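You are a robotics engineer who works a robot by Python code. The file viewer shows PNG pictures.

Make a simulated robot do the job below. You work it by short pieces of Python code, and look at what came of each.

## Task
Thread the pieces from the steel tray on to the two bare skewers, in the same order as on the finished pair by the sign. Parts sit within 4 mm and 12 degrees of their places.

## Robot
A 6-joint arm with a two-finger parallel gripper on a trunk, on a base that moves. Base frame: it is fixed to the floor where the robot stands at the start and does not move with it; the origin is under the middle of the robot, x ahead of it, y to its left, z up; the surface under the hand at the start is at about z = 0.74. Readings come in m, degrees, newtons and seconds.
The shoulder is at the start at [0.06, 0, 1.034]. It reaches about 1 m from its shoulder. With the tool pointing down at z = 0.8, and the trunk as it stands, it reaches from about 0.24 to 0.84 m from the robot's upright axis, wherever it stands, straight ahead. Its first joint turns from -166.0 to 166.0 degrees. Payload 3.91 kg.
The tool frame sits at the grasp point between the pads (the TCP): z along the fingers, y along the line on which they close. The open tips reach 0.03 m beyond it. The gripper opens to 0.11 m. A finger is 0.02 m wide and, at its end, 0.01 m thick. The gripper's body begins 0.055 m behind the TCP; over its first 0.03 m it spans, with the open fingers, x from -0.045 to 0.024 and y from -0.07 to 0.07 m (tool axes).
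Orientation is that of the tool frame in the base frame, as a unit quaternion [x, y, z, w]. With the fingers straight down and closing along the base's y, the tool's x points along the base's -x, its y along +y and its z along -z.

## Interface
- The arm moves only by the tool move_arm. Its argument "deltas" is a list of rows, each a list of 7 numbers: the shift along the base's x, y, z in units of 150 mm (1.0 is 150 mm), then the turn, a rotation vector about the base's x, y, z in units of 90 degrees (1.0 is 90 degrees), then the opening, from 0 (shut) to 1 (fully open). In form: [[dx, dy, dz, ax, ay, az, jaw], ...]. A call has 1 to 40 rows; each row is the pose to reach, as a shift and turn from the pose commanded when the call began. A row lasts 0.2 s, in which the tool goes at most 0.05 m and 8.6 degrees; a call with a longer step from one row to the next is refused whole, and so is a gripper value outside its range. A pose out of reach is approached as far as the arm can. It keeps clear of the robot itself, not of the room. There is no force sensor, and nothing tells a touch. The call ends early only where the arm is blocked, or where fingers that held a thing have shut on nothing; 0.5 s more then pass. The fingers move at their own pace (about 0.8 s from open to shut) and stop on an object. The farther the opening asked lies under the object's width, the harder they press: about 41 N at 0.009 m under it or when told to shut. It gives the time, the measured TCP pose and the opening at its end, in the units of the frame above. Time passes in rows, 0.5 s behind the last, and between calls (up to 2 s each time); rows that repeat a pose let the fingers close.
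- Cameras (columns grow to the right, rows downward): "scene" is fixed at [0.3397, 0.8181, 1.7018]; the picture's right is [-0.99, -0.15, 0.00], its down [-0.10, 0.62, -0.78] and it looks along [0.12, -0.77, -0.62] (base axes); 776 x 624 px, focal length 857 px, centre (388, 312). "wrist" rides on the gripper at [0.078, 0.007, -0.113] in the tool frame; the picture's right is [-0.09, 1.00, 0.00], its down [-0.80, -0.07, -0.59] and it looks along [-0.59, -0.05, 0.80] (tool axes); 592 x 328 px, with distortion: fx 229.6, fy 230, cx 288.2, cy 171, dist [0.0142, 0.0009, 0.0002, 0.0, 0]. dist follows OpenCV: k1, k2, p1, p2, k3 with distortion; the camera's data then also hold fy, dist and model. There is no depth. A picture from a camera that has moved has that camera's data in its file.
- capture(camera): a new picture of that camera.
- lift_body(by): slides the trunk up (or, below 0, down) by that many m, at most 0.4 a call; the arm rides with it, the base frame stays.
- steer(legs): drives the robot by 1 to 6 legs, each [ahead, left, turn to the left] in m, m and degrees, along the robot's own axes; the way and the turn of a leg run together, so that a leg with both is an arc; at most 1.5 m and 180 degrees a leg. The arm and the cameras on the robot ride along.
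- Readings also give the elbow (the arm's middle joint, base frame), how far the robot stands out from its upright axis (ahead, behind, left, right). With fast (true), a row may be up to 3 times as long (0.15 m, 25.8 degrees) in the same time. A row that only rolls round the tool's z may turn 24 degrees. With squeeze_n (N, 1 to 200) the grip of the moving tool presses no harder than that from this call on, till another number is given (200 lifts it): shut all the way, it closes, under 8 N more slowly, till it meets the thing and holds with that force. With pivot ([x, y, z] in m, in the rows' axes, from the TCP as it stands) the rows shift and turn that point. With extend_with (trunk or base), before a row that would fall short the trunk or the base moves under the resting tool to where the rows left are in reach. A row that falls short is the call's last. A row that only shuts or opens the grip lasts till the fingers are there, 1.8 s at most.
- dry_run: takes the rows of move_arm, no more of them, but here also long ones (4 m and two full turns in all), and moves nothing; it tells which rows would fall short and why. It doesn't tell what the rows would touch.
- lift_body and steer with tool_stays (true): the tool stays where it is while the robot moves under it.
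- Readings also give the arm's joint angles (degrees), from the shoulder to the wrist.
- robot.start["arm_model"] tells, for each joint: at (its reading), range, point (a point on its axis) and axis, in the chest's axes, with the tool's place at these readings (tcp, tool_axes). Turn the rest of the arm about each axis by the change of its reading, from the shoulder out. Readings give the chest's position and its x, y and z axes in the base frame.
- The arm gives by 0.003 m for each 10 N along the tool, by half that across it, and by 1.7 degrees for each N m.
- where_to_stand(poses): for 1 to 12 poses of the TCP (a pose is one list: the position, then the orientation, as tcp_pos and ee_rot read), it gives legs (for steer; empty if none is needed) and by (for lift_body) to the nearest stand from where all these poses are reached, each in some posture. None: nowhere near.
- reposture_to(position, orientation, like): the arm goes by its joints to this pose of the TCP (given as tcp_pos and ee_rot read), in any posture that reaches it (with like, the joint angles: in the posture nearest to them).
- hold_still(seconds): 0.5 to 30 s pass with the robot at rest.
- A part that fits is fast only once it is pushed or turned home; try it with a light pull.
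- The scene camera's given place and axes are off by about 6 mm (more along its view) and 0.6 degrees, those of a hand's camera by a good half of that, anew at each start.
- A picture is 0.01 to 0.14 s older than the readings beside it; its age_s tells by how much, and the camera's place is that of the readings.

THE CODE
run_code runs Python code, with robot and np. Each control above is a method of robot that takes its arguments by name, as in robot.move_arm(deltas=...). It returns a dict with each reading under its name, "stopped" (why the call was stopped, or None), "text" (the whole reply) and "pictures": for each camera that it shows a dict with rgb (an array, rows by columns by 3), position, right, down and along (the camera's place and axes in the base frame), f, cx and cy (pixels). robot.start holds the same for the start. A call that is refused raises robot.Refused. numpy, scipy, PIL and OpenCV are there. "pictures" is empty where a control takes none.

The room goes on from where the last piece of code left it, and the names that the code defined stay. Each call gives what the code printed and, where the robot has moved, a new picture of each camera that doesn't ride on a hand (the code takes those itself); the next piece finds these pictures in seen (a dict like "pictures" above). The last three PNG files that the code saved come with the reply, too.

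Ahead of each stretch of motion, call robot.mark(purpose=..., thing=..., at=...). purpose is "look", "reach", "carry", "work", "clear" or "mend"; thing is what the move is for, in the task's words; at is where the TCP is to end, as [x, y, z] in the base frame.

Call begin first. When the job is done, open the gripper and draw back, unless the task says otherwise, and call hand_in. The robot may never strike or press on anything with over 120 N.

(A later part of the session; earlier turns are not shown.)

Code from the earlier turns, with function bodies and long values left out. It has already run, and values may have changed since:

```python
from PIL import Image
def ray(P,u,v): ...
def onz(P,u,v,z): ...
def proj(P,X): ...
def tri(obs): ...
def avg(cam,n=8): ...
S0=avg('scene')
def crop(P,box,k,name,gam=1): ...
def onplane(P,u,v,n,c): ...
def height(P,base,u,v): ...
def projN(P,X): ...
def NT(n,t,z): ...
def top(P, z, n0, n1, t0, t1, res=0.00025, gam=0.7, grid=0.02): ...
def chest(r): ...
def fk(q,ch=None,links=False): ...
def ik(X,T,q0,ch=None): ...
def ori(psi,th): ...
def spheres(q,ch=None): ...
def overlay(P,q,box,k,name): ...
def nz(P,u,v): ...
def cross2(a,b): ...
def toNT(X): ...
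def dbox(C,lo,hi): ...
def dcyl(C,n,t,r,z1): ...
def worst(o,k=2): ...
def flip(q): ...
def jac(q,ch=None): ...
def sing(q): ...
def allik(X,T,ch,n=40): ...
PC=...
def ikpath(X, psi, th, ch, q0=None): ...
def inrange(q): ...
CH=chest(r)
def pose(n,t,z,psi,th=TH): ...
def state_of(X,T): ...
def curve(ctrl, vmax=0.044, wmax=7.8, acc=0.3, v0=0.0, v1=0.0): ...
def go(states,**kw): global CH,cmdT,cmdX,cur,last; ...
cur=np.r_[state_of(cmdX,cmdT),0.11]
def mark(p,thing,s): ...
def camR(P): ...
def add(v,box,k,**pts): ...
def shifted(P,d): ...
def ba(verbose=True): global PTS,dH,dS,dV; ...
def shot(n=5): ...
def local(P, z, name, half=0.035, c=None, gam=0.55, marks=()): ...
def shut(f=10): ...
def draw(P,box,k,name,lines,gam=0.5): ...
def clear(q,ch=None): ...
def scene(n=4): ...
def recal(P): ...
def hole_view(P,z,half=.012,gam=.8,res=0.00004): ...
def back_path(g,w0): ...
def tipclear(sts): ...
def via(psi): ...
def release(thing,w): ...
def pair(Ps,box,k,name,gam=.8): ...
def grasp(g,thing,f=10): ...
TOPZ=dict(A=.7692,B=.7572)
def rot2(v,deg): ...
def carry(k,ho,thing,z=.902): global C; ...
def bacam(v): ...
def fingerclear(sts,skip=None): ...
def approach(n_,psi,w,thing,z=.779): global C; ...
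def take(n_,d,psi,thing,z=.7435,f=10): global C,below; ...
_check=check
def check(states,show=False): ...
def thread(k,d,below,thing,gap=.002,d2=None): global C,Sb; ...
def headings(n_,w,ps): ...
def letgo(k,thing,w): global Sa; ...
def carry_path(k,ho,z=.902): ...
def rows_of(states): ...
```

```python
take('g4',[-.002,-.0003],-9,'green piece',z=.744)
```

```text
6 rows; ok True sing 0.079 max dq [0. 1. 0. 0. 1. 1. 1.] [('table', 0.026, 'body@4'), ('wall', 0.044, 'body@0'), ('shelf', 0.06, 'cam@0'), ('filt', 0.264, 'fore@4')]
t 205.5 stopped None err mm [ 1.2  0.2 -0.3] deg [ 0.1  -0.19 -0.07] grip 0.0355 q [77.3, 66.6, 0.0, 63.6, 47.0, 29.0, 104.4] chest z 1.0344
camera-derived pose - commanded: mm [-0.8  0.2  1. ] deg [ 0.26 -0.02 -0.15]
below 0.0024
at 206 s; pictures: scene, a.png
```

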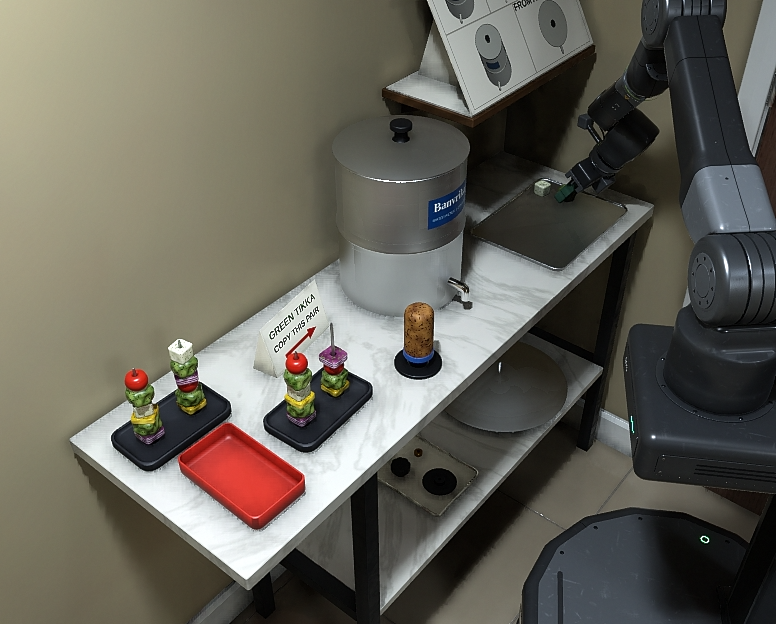

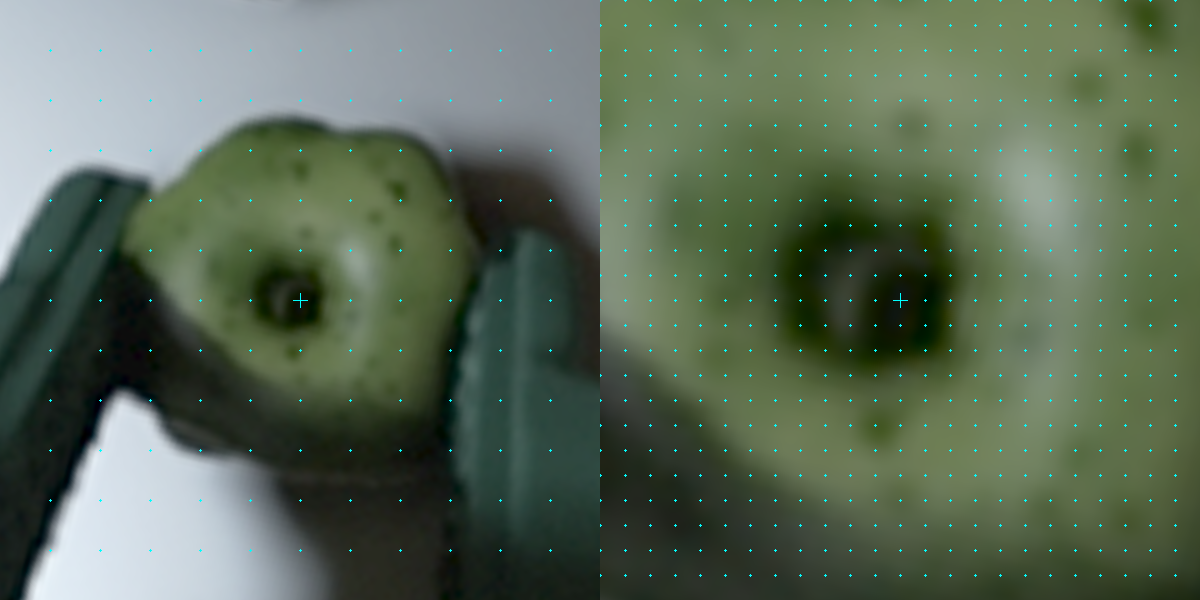

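```python
PULL=.015
carry('B',[.0008,.0006],'green piece')
```

```text
33 rows; ok True sing 0.0799 max dq [5. 5. 0. 6. 2. 4. 6.] [('table', 0.033, 'body@0'), ('wall', 0.046, 'body@0'), ('filt', 0.051, 'body@21'), ('f_candle', 0.064, 'finger@22')]
tips 0.0174
t 213.0 stopped None err mm [ 0.3  0.4 -0. ] deg [-0.03  0.17 -0.02] grip 0.0355 q [1.1, 61.4, 0.0, 47.9, 16.6, 101.8, 28.1] chest z 1.0344
camera-derived pose - commanded: mm [-0.2  0.5  1.1] deg [-0.1   0.17 -0.  ]
cur [  0.5682   0.1552   0.902  180.      35.       0.    ]
at 213 s; pictures: scene, a.png, b.png
```

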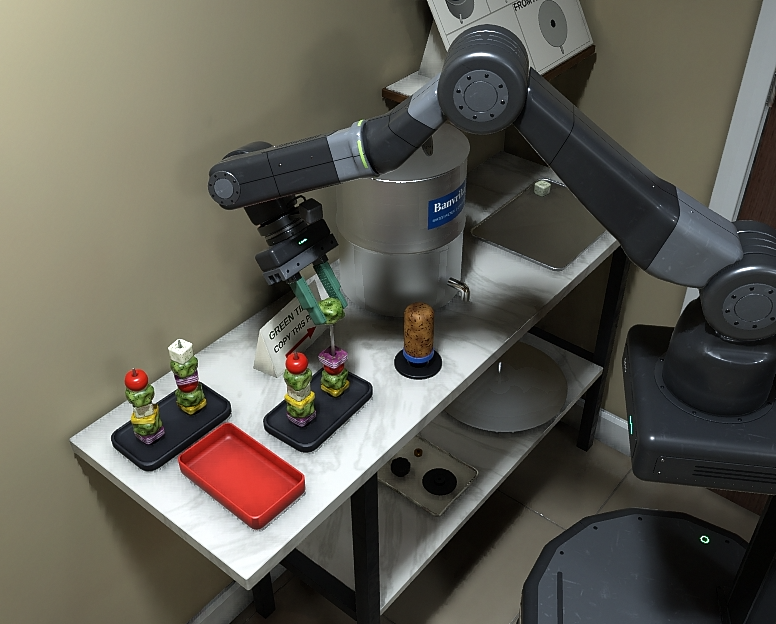

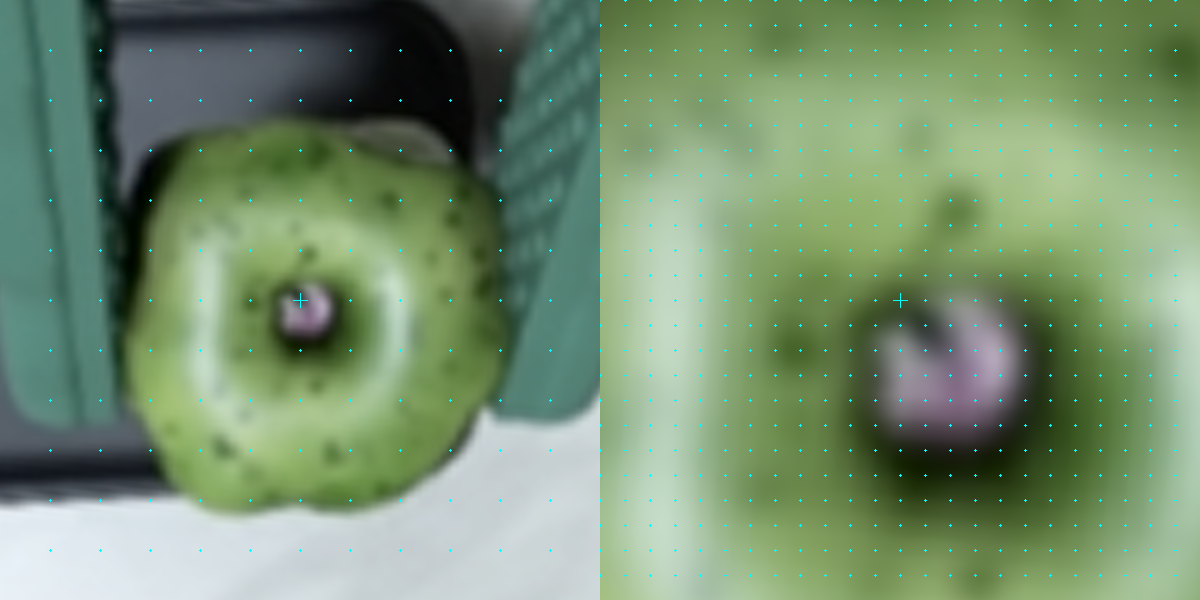

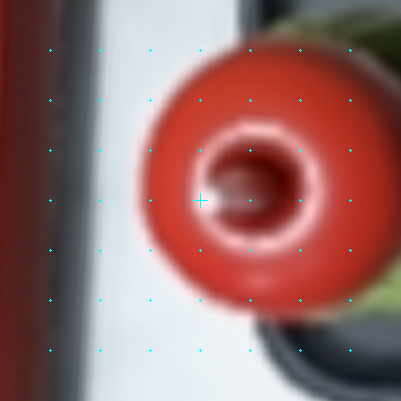

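```python
r=thread('B',[0,-.0003],below,'green piece',gap=.0005)
```

```text
9 rows; ok True sing 0.1312 max dq [0. 1. 0. 0. 0. 1. 0.] [('B', 0.036, 'body@8'), ('A', 0.043, 'body@8'), ('sign', 0.068, 'body@8'), ('f_candle', 0.082, 'finger@6')]
t 215.1 stopped None err mm [ 0.5  0.4 -0.8] deg [-0.2   0.5   0.12] grip 0.0355 q [1.1, 67.1, 0.0, 48.4, 16.3, 96.1, 26.2] chest z 1.0342
camera-derived pose - commanded: mm [-0.7  0.4  1.5] deg [-0.16  0.53  0.07]
cur [  0.5682   0.1549   0.8319 180.      35.       0.    ]
at 215 s; pictures: scene, a.png, b.png
```

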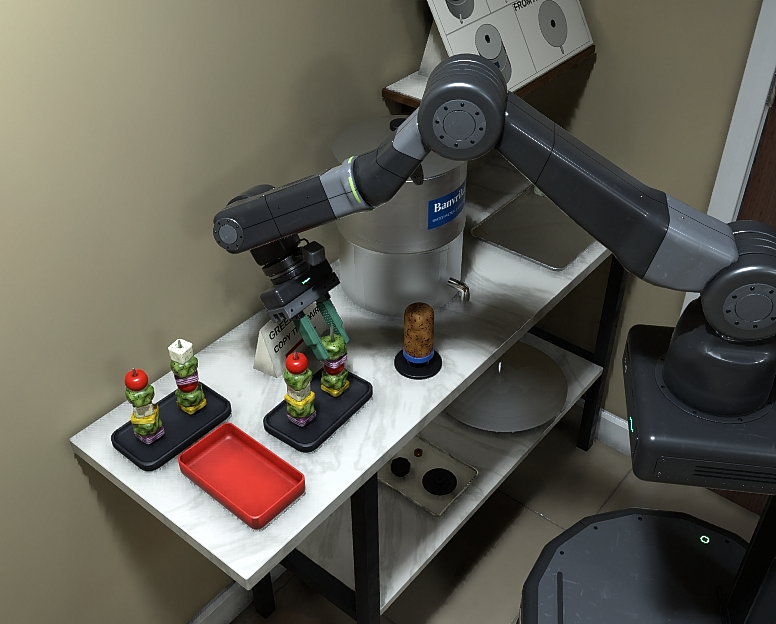

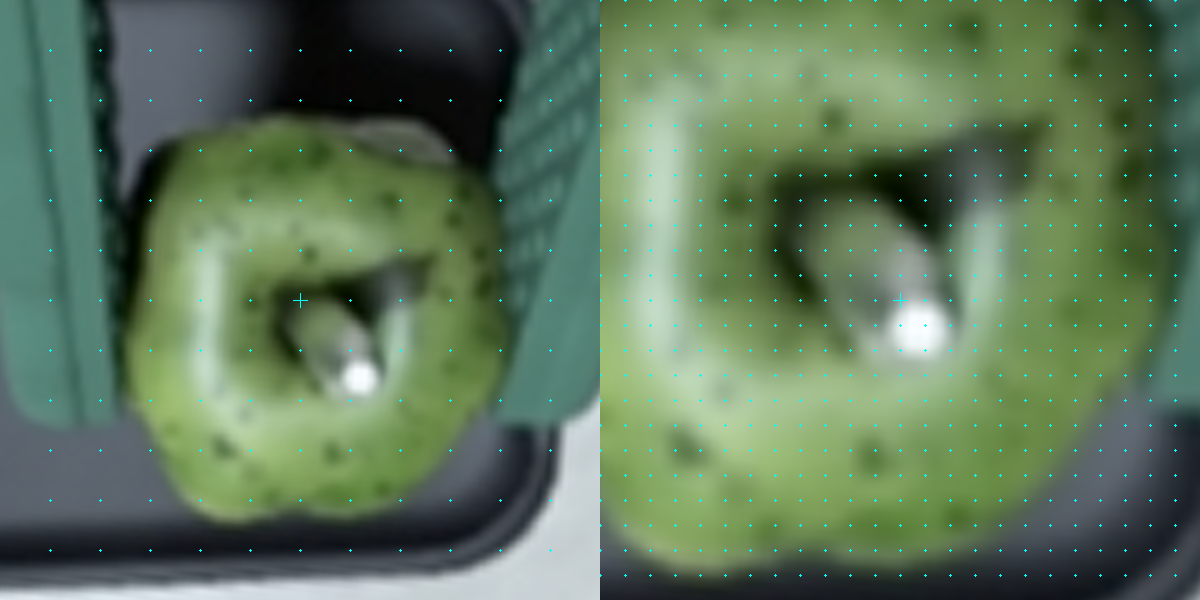

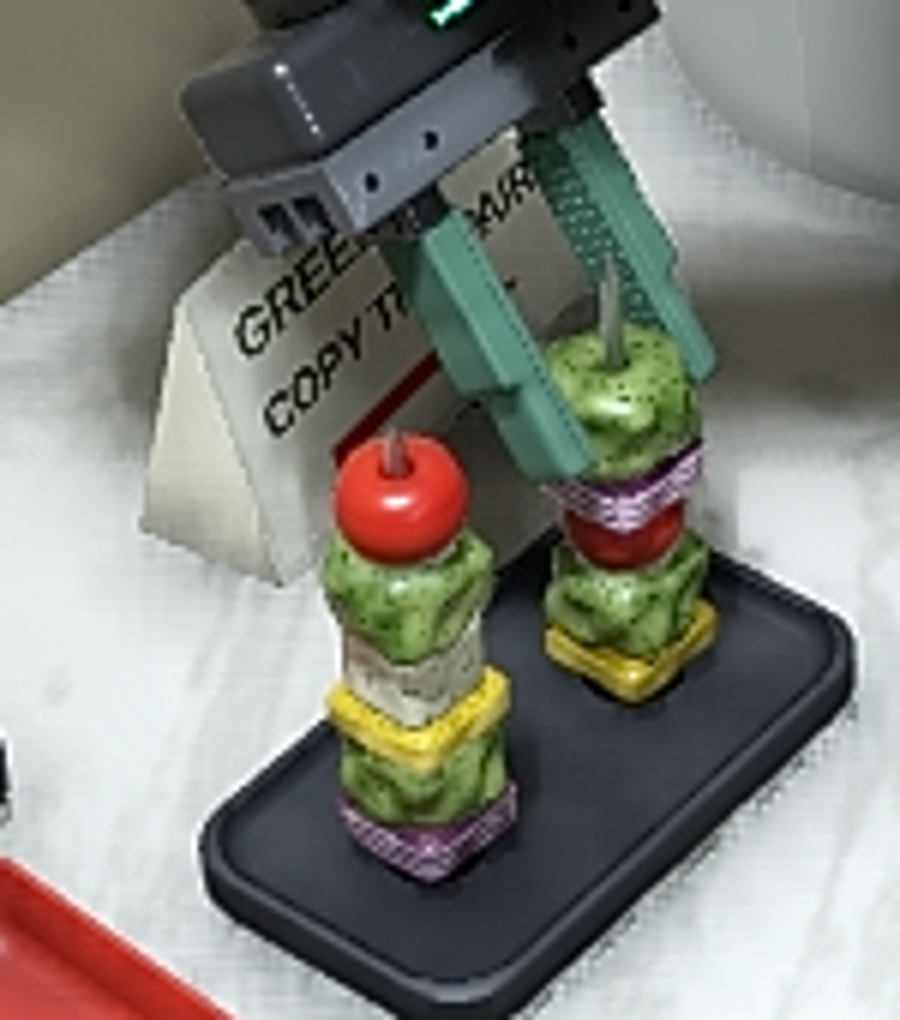

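```python
letgo('B','green piece',.048);TOPZ['B']=.8548
for z in (.745,.76,.772):
    X,T=pose(*PC['whi2'][:2],z,-9);q,e=ikpath(X,-9,35,CH);print(z,q.round(0),e,worst(clear(q),3))
sts=back_path([*PC['whi2'][:2]+[-.012,0],.772,-9,35,.042],.048);_check(sts);print(fingerclear(sts))
```

```text
t 215.9 stopped None err mm [1.7 1.9 1. ] deg [0.06 0.09 0.19] grip 0.0485 q [1.1, 67.0, 0.0, 48.4, 16.4, 95.8, 26.0] chest z 1.035
0.745 [ 73.  69.   0.  58.  41.  29. 114.] 4.595485297031592e-08 [('shelf', 0.025, 'wrist'), ('table', 0.027, 'body'), ('wall', 0.058, 'body')]
0.76 [ 73.  68.   0.  59.  40.  30. 116.] 3.21281633049672e-08 [('shelf', 0.018, 'wrist'), ('table', 0.042, 'body'), ('wall', 0.058, 'body')]
0.772 [ 73.  66.   0.  59.  39.  30. 117.] 2.4465941351601666e-08 [('shelf', 0.014, 'wrist'), ('table', 0.054, 'body'), ('wall', 0.058, 'body')]
34 rows; ok True sing 0.083 max dq [5. 5. 0. 8. 3. 4. 6.] [('shelf', 0.025, 'wrist@33'), ('B', 0.042, 'body@0'), ('A', 0.049, 'body@0'), ('filt', 0.051, 'body@12')]
[('whi2', 11.7), ('rim', 28.6)]
at 216 s; pictures: scene, c.png
```

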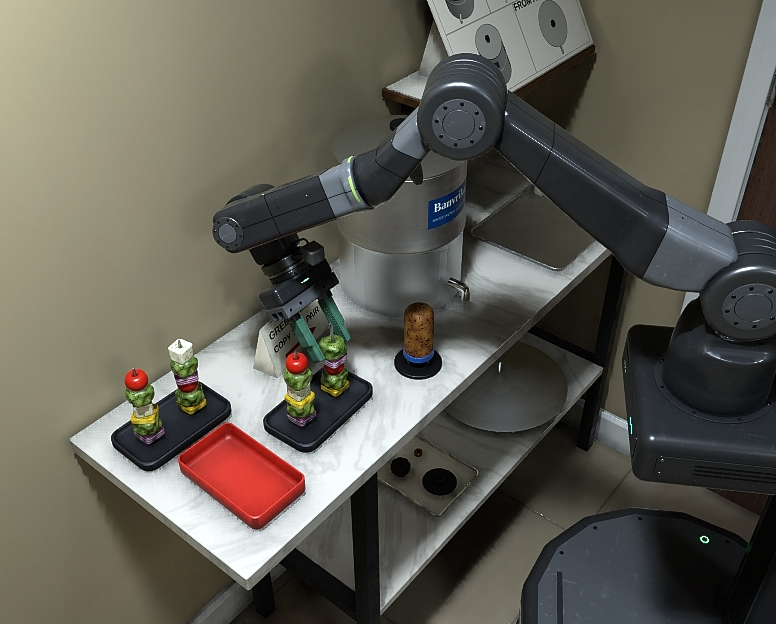

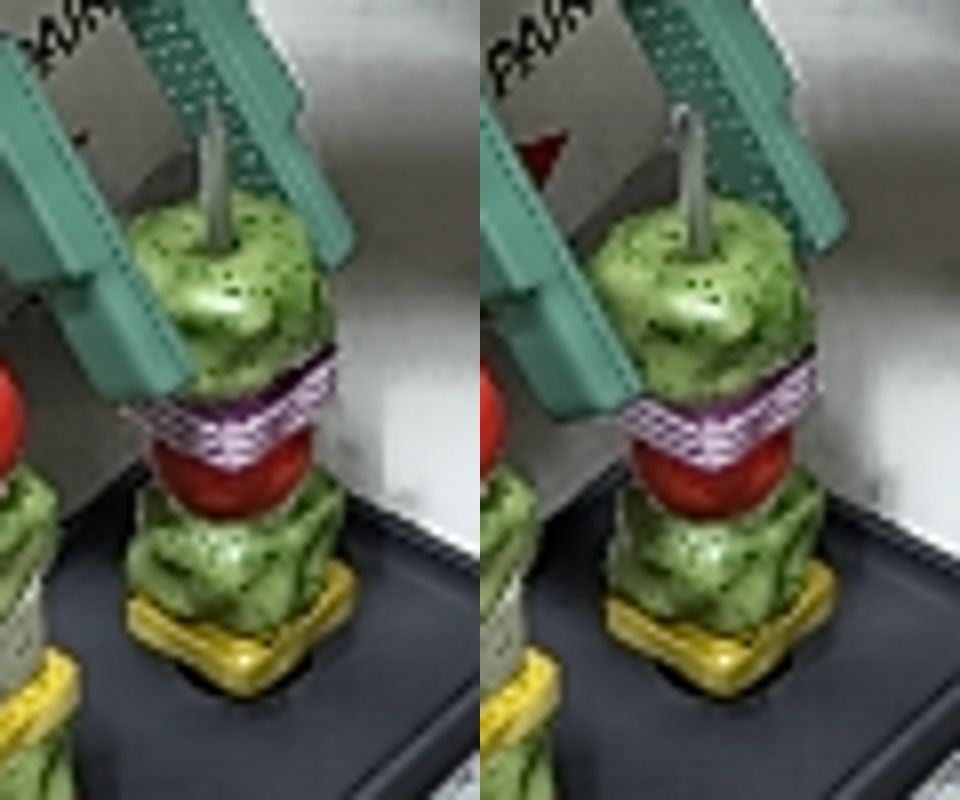

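```python
keep=PC['whi2'].copy()
g=[*(keep[:2]+[-.012,.001]),.772,-9,35,.042]
sts=back_path(g,cur[5]);assert check(sts);print(tipclear(sts),fingerclear(sts))
d=robot.dry_run(deltas=rows_of(sts))['text'];assert 'every row' in d,d
mark('reach','white cube',[*keep[:2],.744,-9,35])
r=go(sts,squeeze_n=200);C=shot();print(cur)
local(C,.765,'a.png')
```

```text
34 rows; ok True sing 0.0827 max dq [5. 5. 0. 8. 3. 4. 6.] [('shelf', 0.025, 'wrist@33'), ('B', 0.042, 'body@0'), ('A', 0.049, 'body@0'), ('filt', 0.051, 'body@12')]
0.0215 [('whi2', 12.4), ('rim', 29.3)]
t 223.5 stopped None err mm [-1.4  0.5 -0. ] deg [ 0.03  0.17 -0.07] grip 0.0424 q [73.1, 65.0, 0.0, 61.8, 40.6, 29.3, 114.4] chest z 1.0355
camera-derived pose - commanded: mm [-0.9  0.5  0.2] deg [0.04 0.21 0.03]
[ 0.6197 -0.586   0.772  -9.     35.      0.042 ]
at 224 s; pictures: scene, a.png
```

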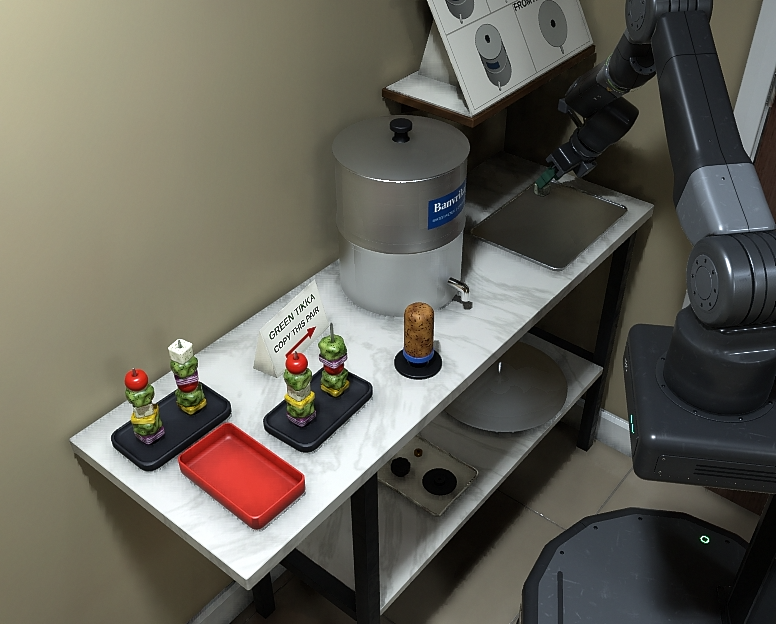

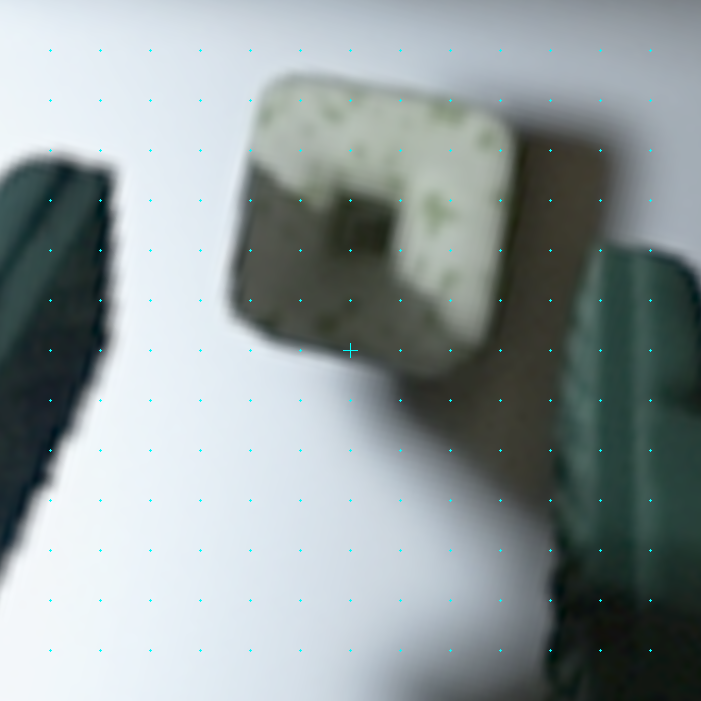

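```python
def grasp(g,thing,f=10):
    sts=curve([cur,[g[0]-.003,g[1],.753,*g[3:]],g],acc=0.18)
    e=np.array(g,float);e[5]=0;sts+=[e];print(fingerclear(sts[:-1]))
    assert check(sts);mark('reach',thing,g);return go(sts,squeeze_n=f)
take('whi2',[.0118,-.0022],-10,'white cube',z=.744)
```

```text
[('whi2', 6.5), ('rim', 9.7)]
5 rows; ok True sing 0.0771 max dq [0. 1. 0. 1. 0. 1. 0.] [('shelf', 0.023, 'wrist@1'), ('table', 0.026, 'body@3'), ('wall', 0.058, 'body@3'), ('filt', 0.223, 'fore@3')]
t 226.2 stopped None err mm [2.2 1.4 1.7] deg [0.14 0.12 0.21] grip 0.027 q [72.2, 68.7, 0.0, 58.8, 40.4, 27.9, 115.8] chest z 1.0355
camera-derived pose - commanded: mm [2.  0.5 1.8] deg [0.14 0.33 0.13]
below 0.0037
at 226 s; pictures: scene, a.png
```

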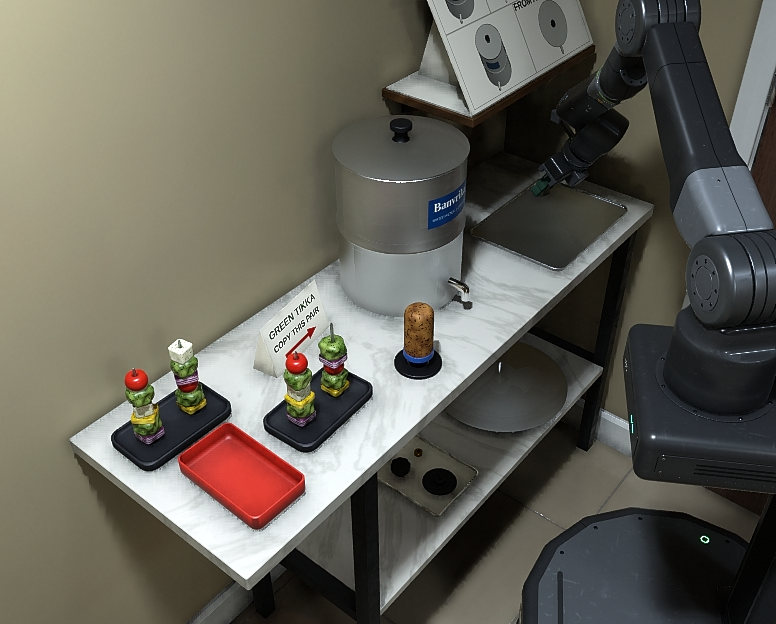

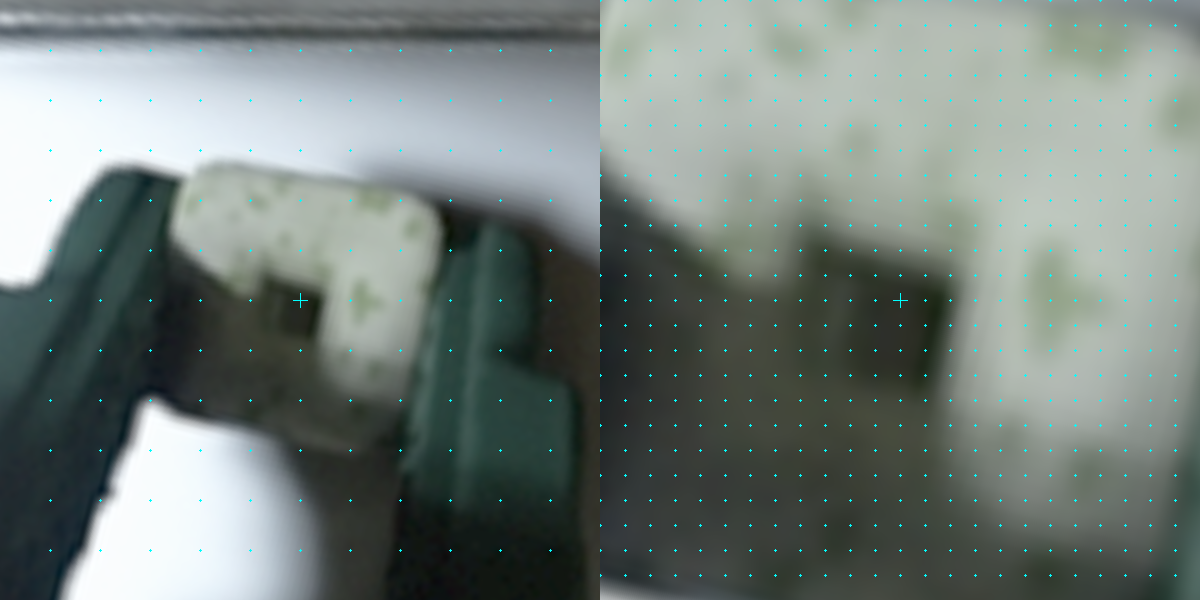

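```python
PULL=.06
carry('B',[-.0004,.0006],'white cube',z=.903)
```

```text
34 rows; ok True sing 0.0779 max dq [5. 5. 0. 6. 3. 4. 6.] [('shelf', 0.023, 'wrist@0'), ('table', 0.033, 'body@0'), ('filt', 0.051, 'body@21'), ('wall', 0.058, 'body@0')]
tips 0.0178
t 233.6 stopped None err mm [1.6 1.  1.2] deg [-0.11  0.07 -0.37] grip 0.027 q [1.0, 61.1, 0.0, 48.0, 16.9, 101.7, 28.5] chest z 1.0347
camera-derived pose - commanded: mm [-1.1  1.9  1.3] deg [-0.05 -0.06 -0.39]
cur [  0.567   0.155   0.903 180.     35.      0.   ]
at 234 s; pictures: scene, a.png, b.png
```

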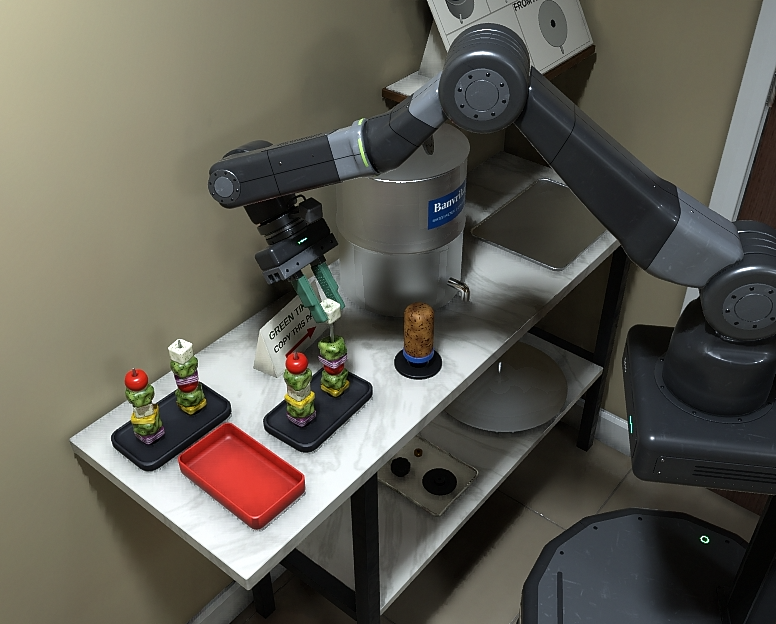

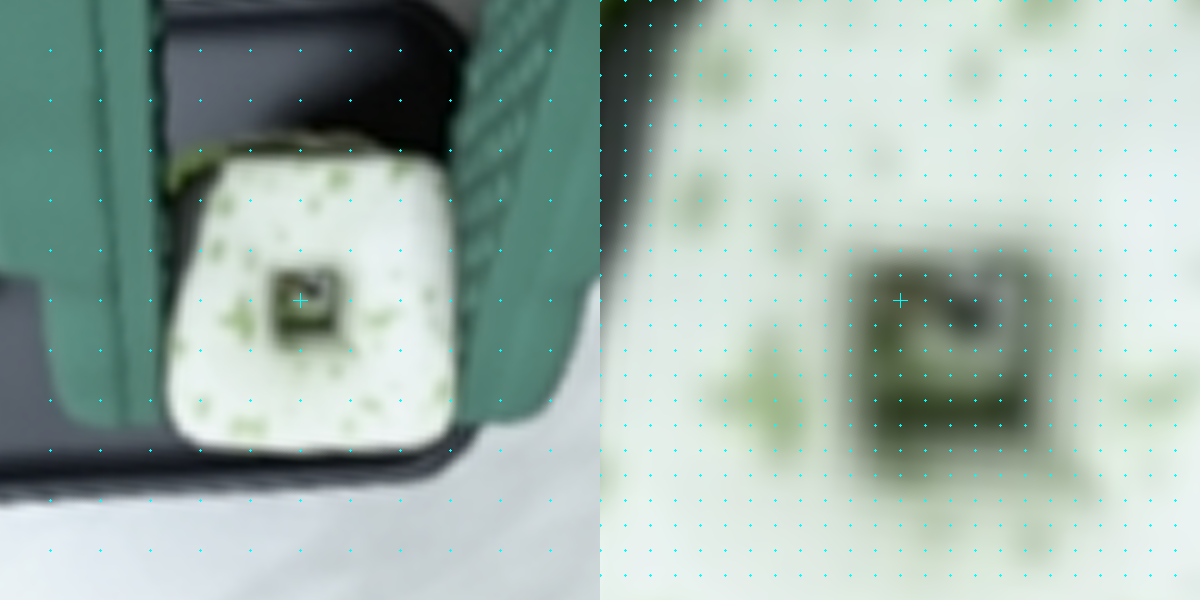

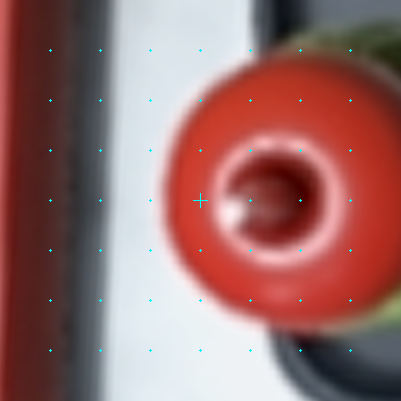

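```python
r=thread('B',[-.0004,-.0012],below,'white cube',gap=.0005,d2=[-.0002,-.0005])
```

```text
7 rows; ok True sing 0.1326 max dq [0. 1. 0. 1. 0. 1. 1.] [('B', 0.054, 'body@6'), ('A', 0.06, 'body@6'), ('f_candle', 0.081, 'finger@5'), ('sign', 0.092, 'body@6')]
t 235.4 stopped None err mm [ 0.2 -0.6 -1.1] deg [-0.03  0.29  0.1 ] grip 0.027 q [1.0, 64.7, 0.0, 48.9, 16.4, 97.8, 26.8] chest z 1.0347
camera-derived pose - commanded: mm [-1.3  0.  -0.2] deg [-0.16  0.23  0.15]
cur [  0.5668   0.1545   0.859  180.      35.       0.    ]
at 235 s; pictures: scene, a.png, b.png
```

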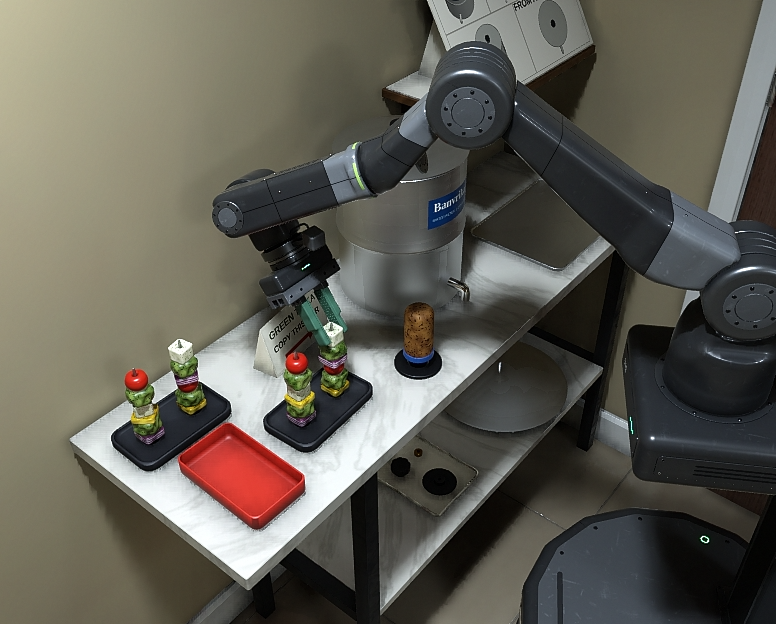

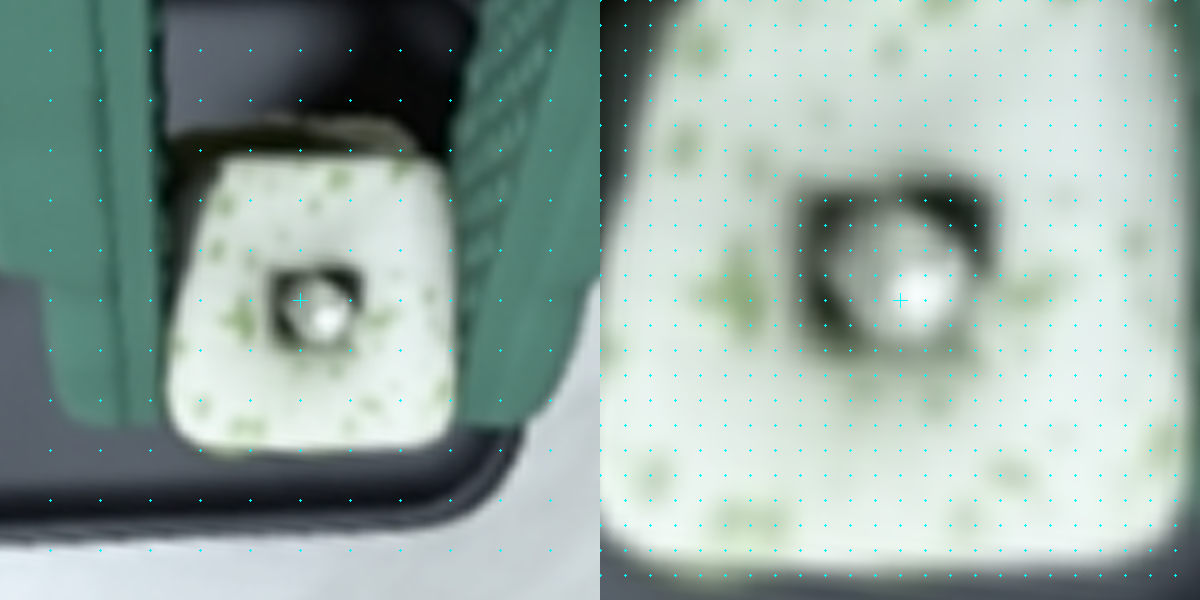

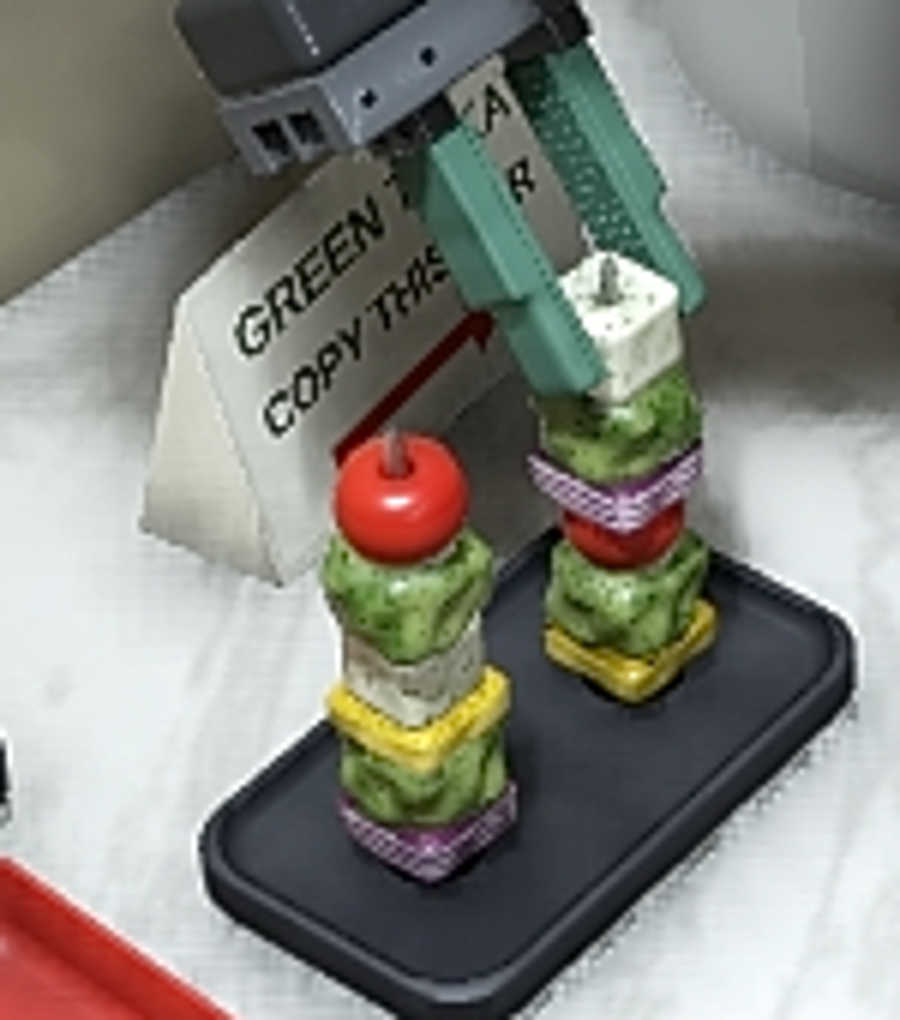

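```python
c=cur.copy();c[5]=.05
sts=[c]+curve([c,[*c[:2],.92,180,35,.05],[*c[:2],.96,180,35,.06],[.50,.18,1.02,180,28,.11]])
assert check(sts);print(tipclear(sts))
d=robot.dry_run(deltas=rows_of(sts))['text'];assert 'every row' in d,d
mark('clear','skewers',sts[-1]);r=go(sts,squeeze_n=200)
SF=scene(8)
crop(SF,(100,300,390,480),5,'a.png')
df=np.abs(SF['rgb'].astype(int)-S0['rgb']).clip(0,85)*3
Image.fromarray(np.hstack([SF['rgb'],df.astype(np.uint8)])).save('b.png')
crop(shot(),(0,0,592,328),2.5,'c.png',0.8)
```

```text
9 rows; ok True sing 0.1325 max dq [2. 5. 0. 3. 0. 2. 2.] [('B', 0.054, 'body@0'), ('A', 0.06, 'body@0'), ('f_candle', 0.081, 'finger@1'), ('sign', 0.092, 'body@0')]
0.0229
t 238.8 stopped None err mm [ 1.5  0.5 -0.2] deg [-0.1   0.13  0.03] grip 0.1103 q [-5.3, 44.0, 0.0, 58.7, 16.1, 100.3, 35.2] chest z 1.0347
camera-derived pose - commanded: mm [ 0.3 -0.9  0.5] deg [-0.03 -0.03 -0.03]
at 239 s; pictures: scene, a.png, b.png, c.png
```

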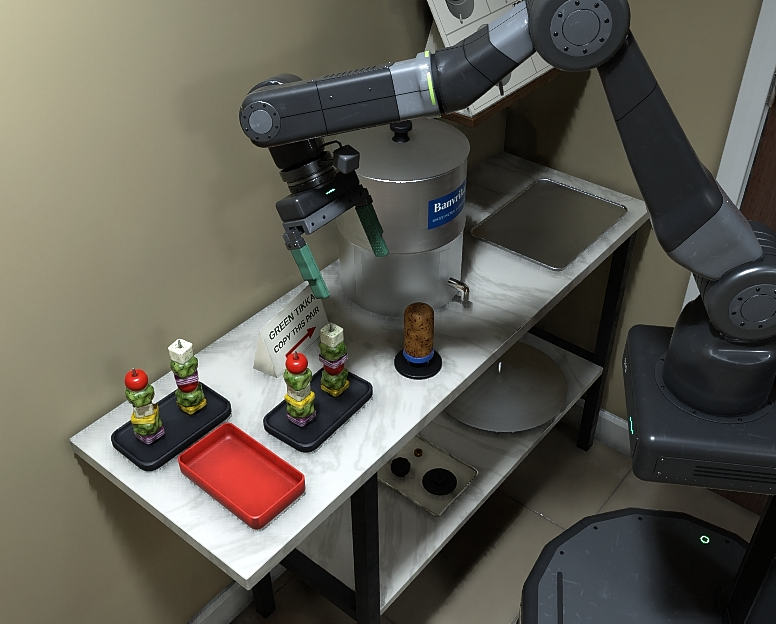

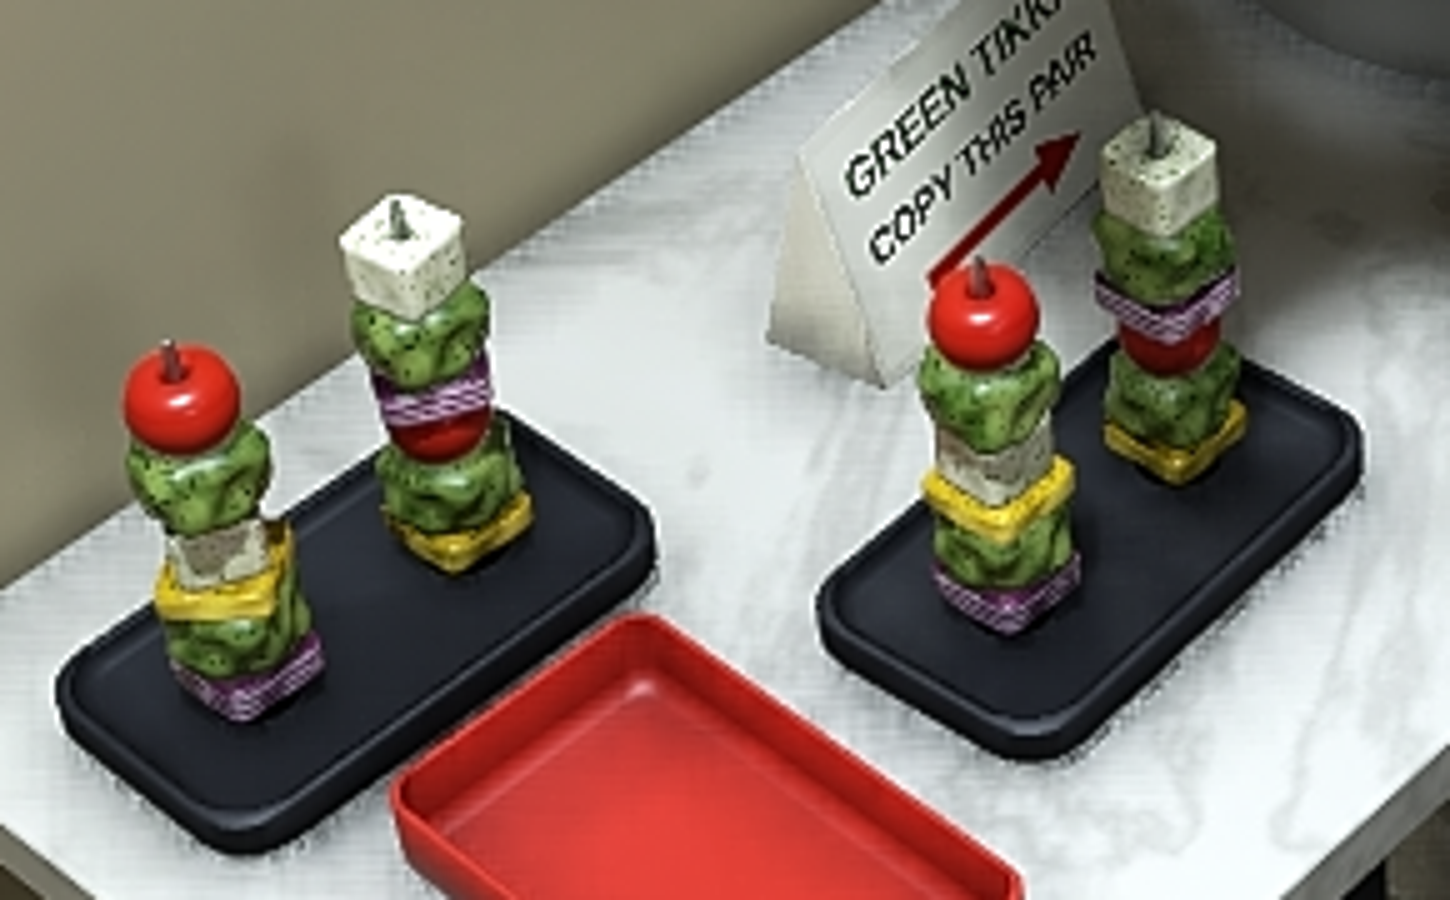

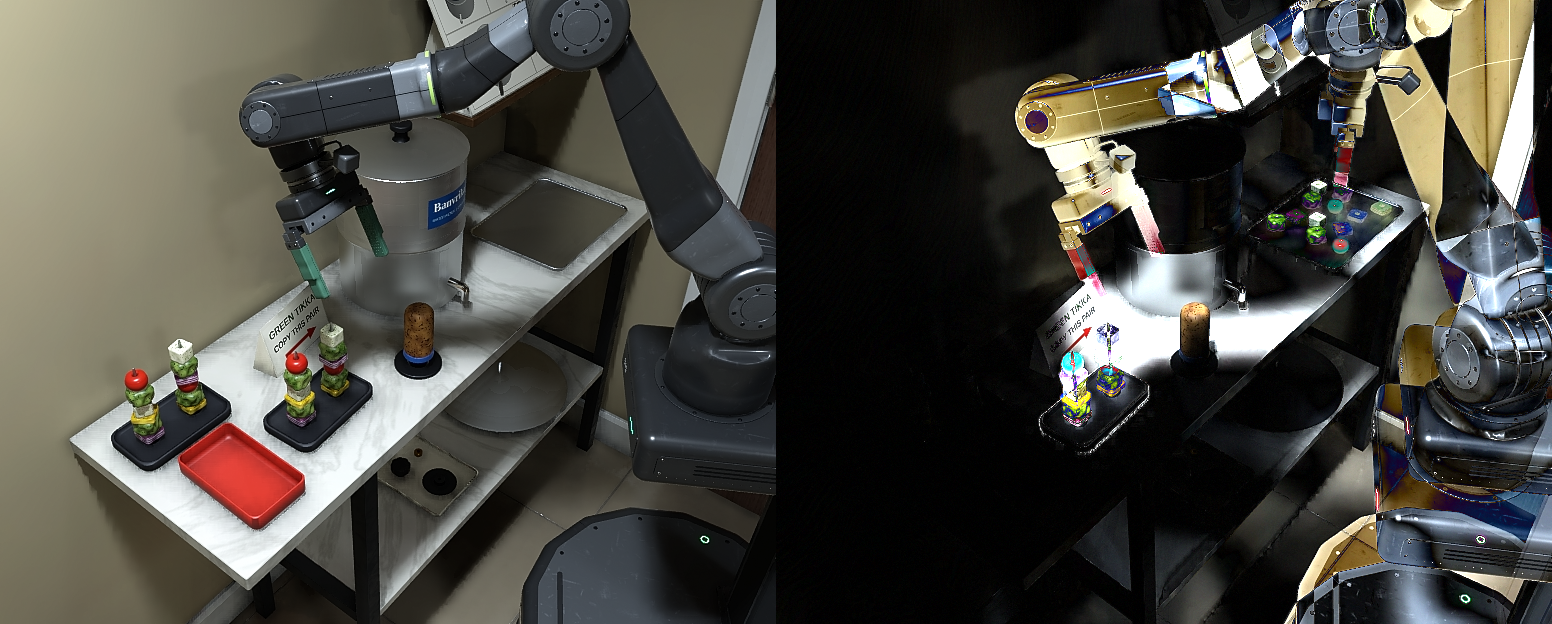

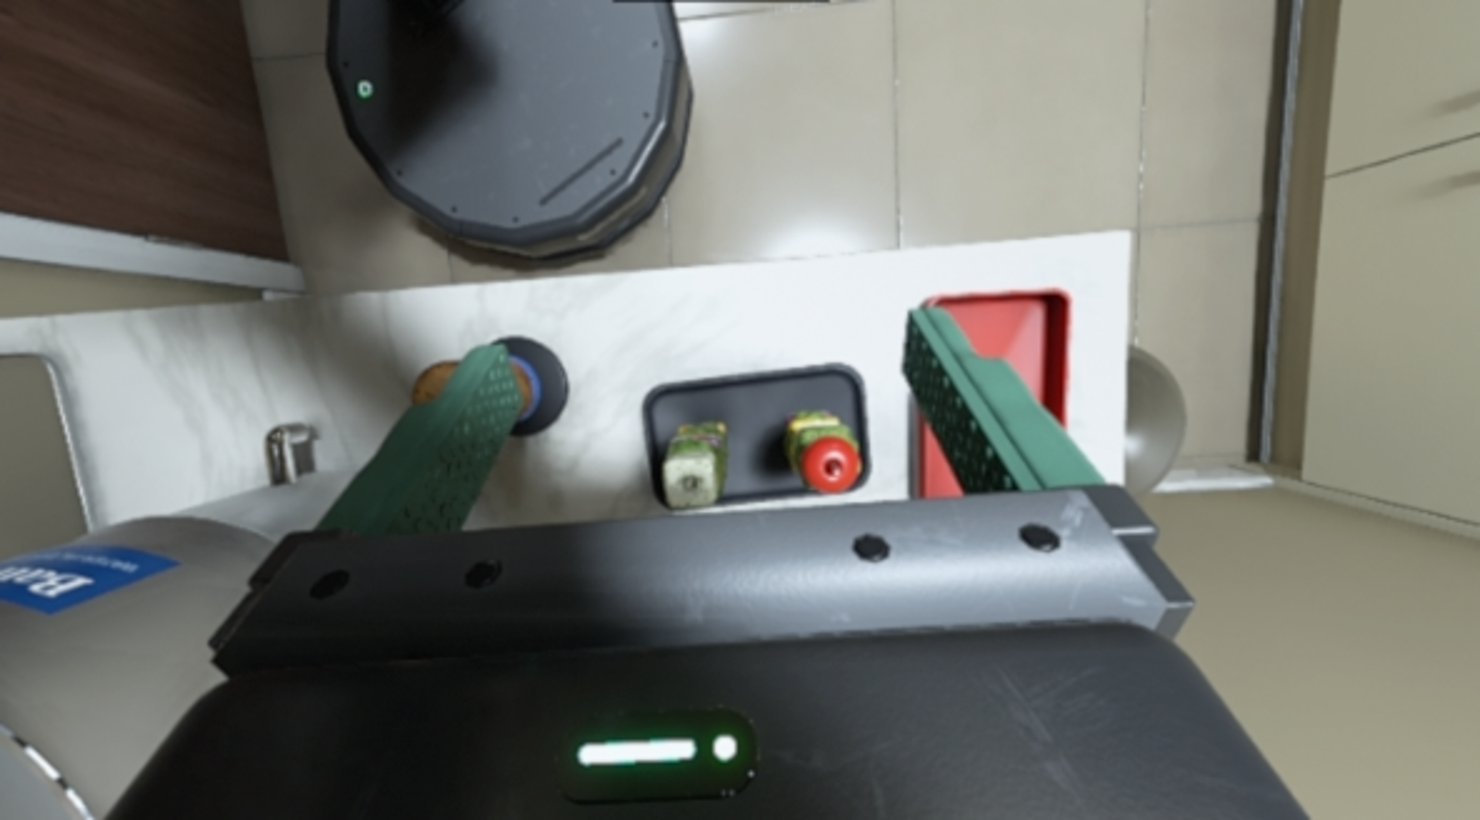

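Request:
hand_in()

```text
Handed in.
```

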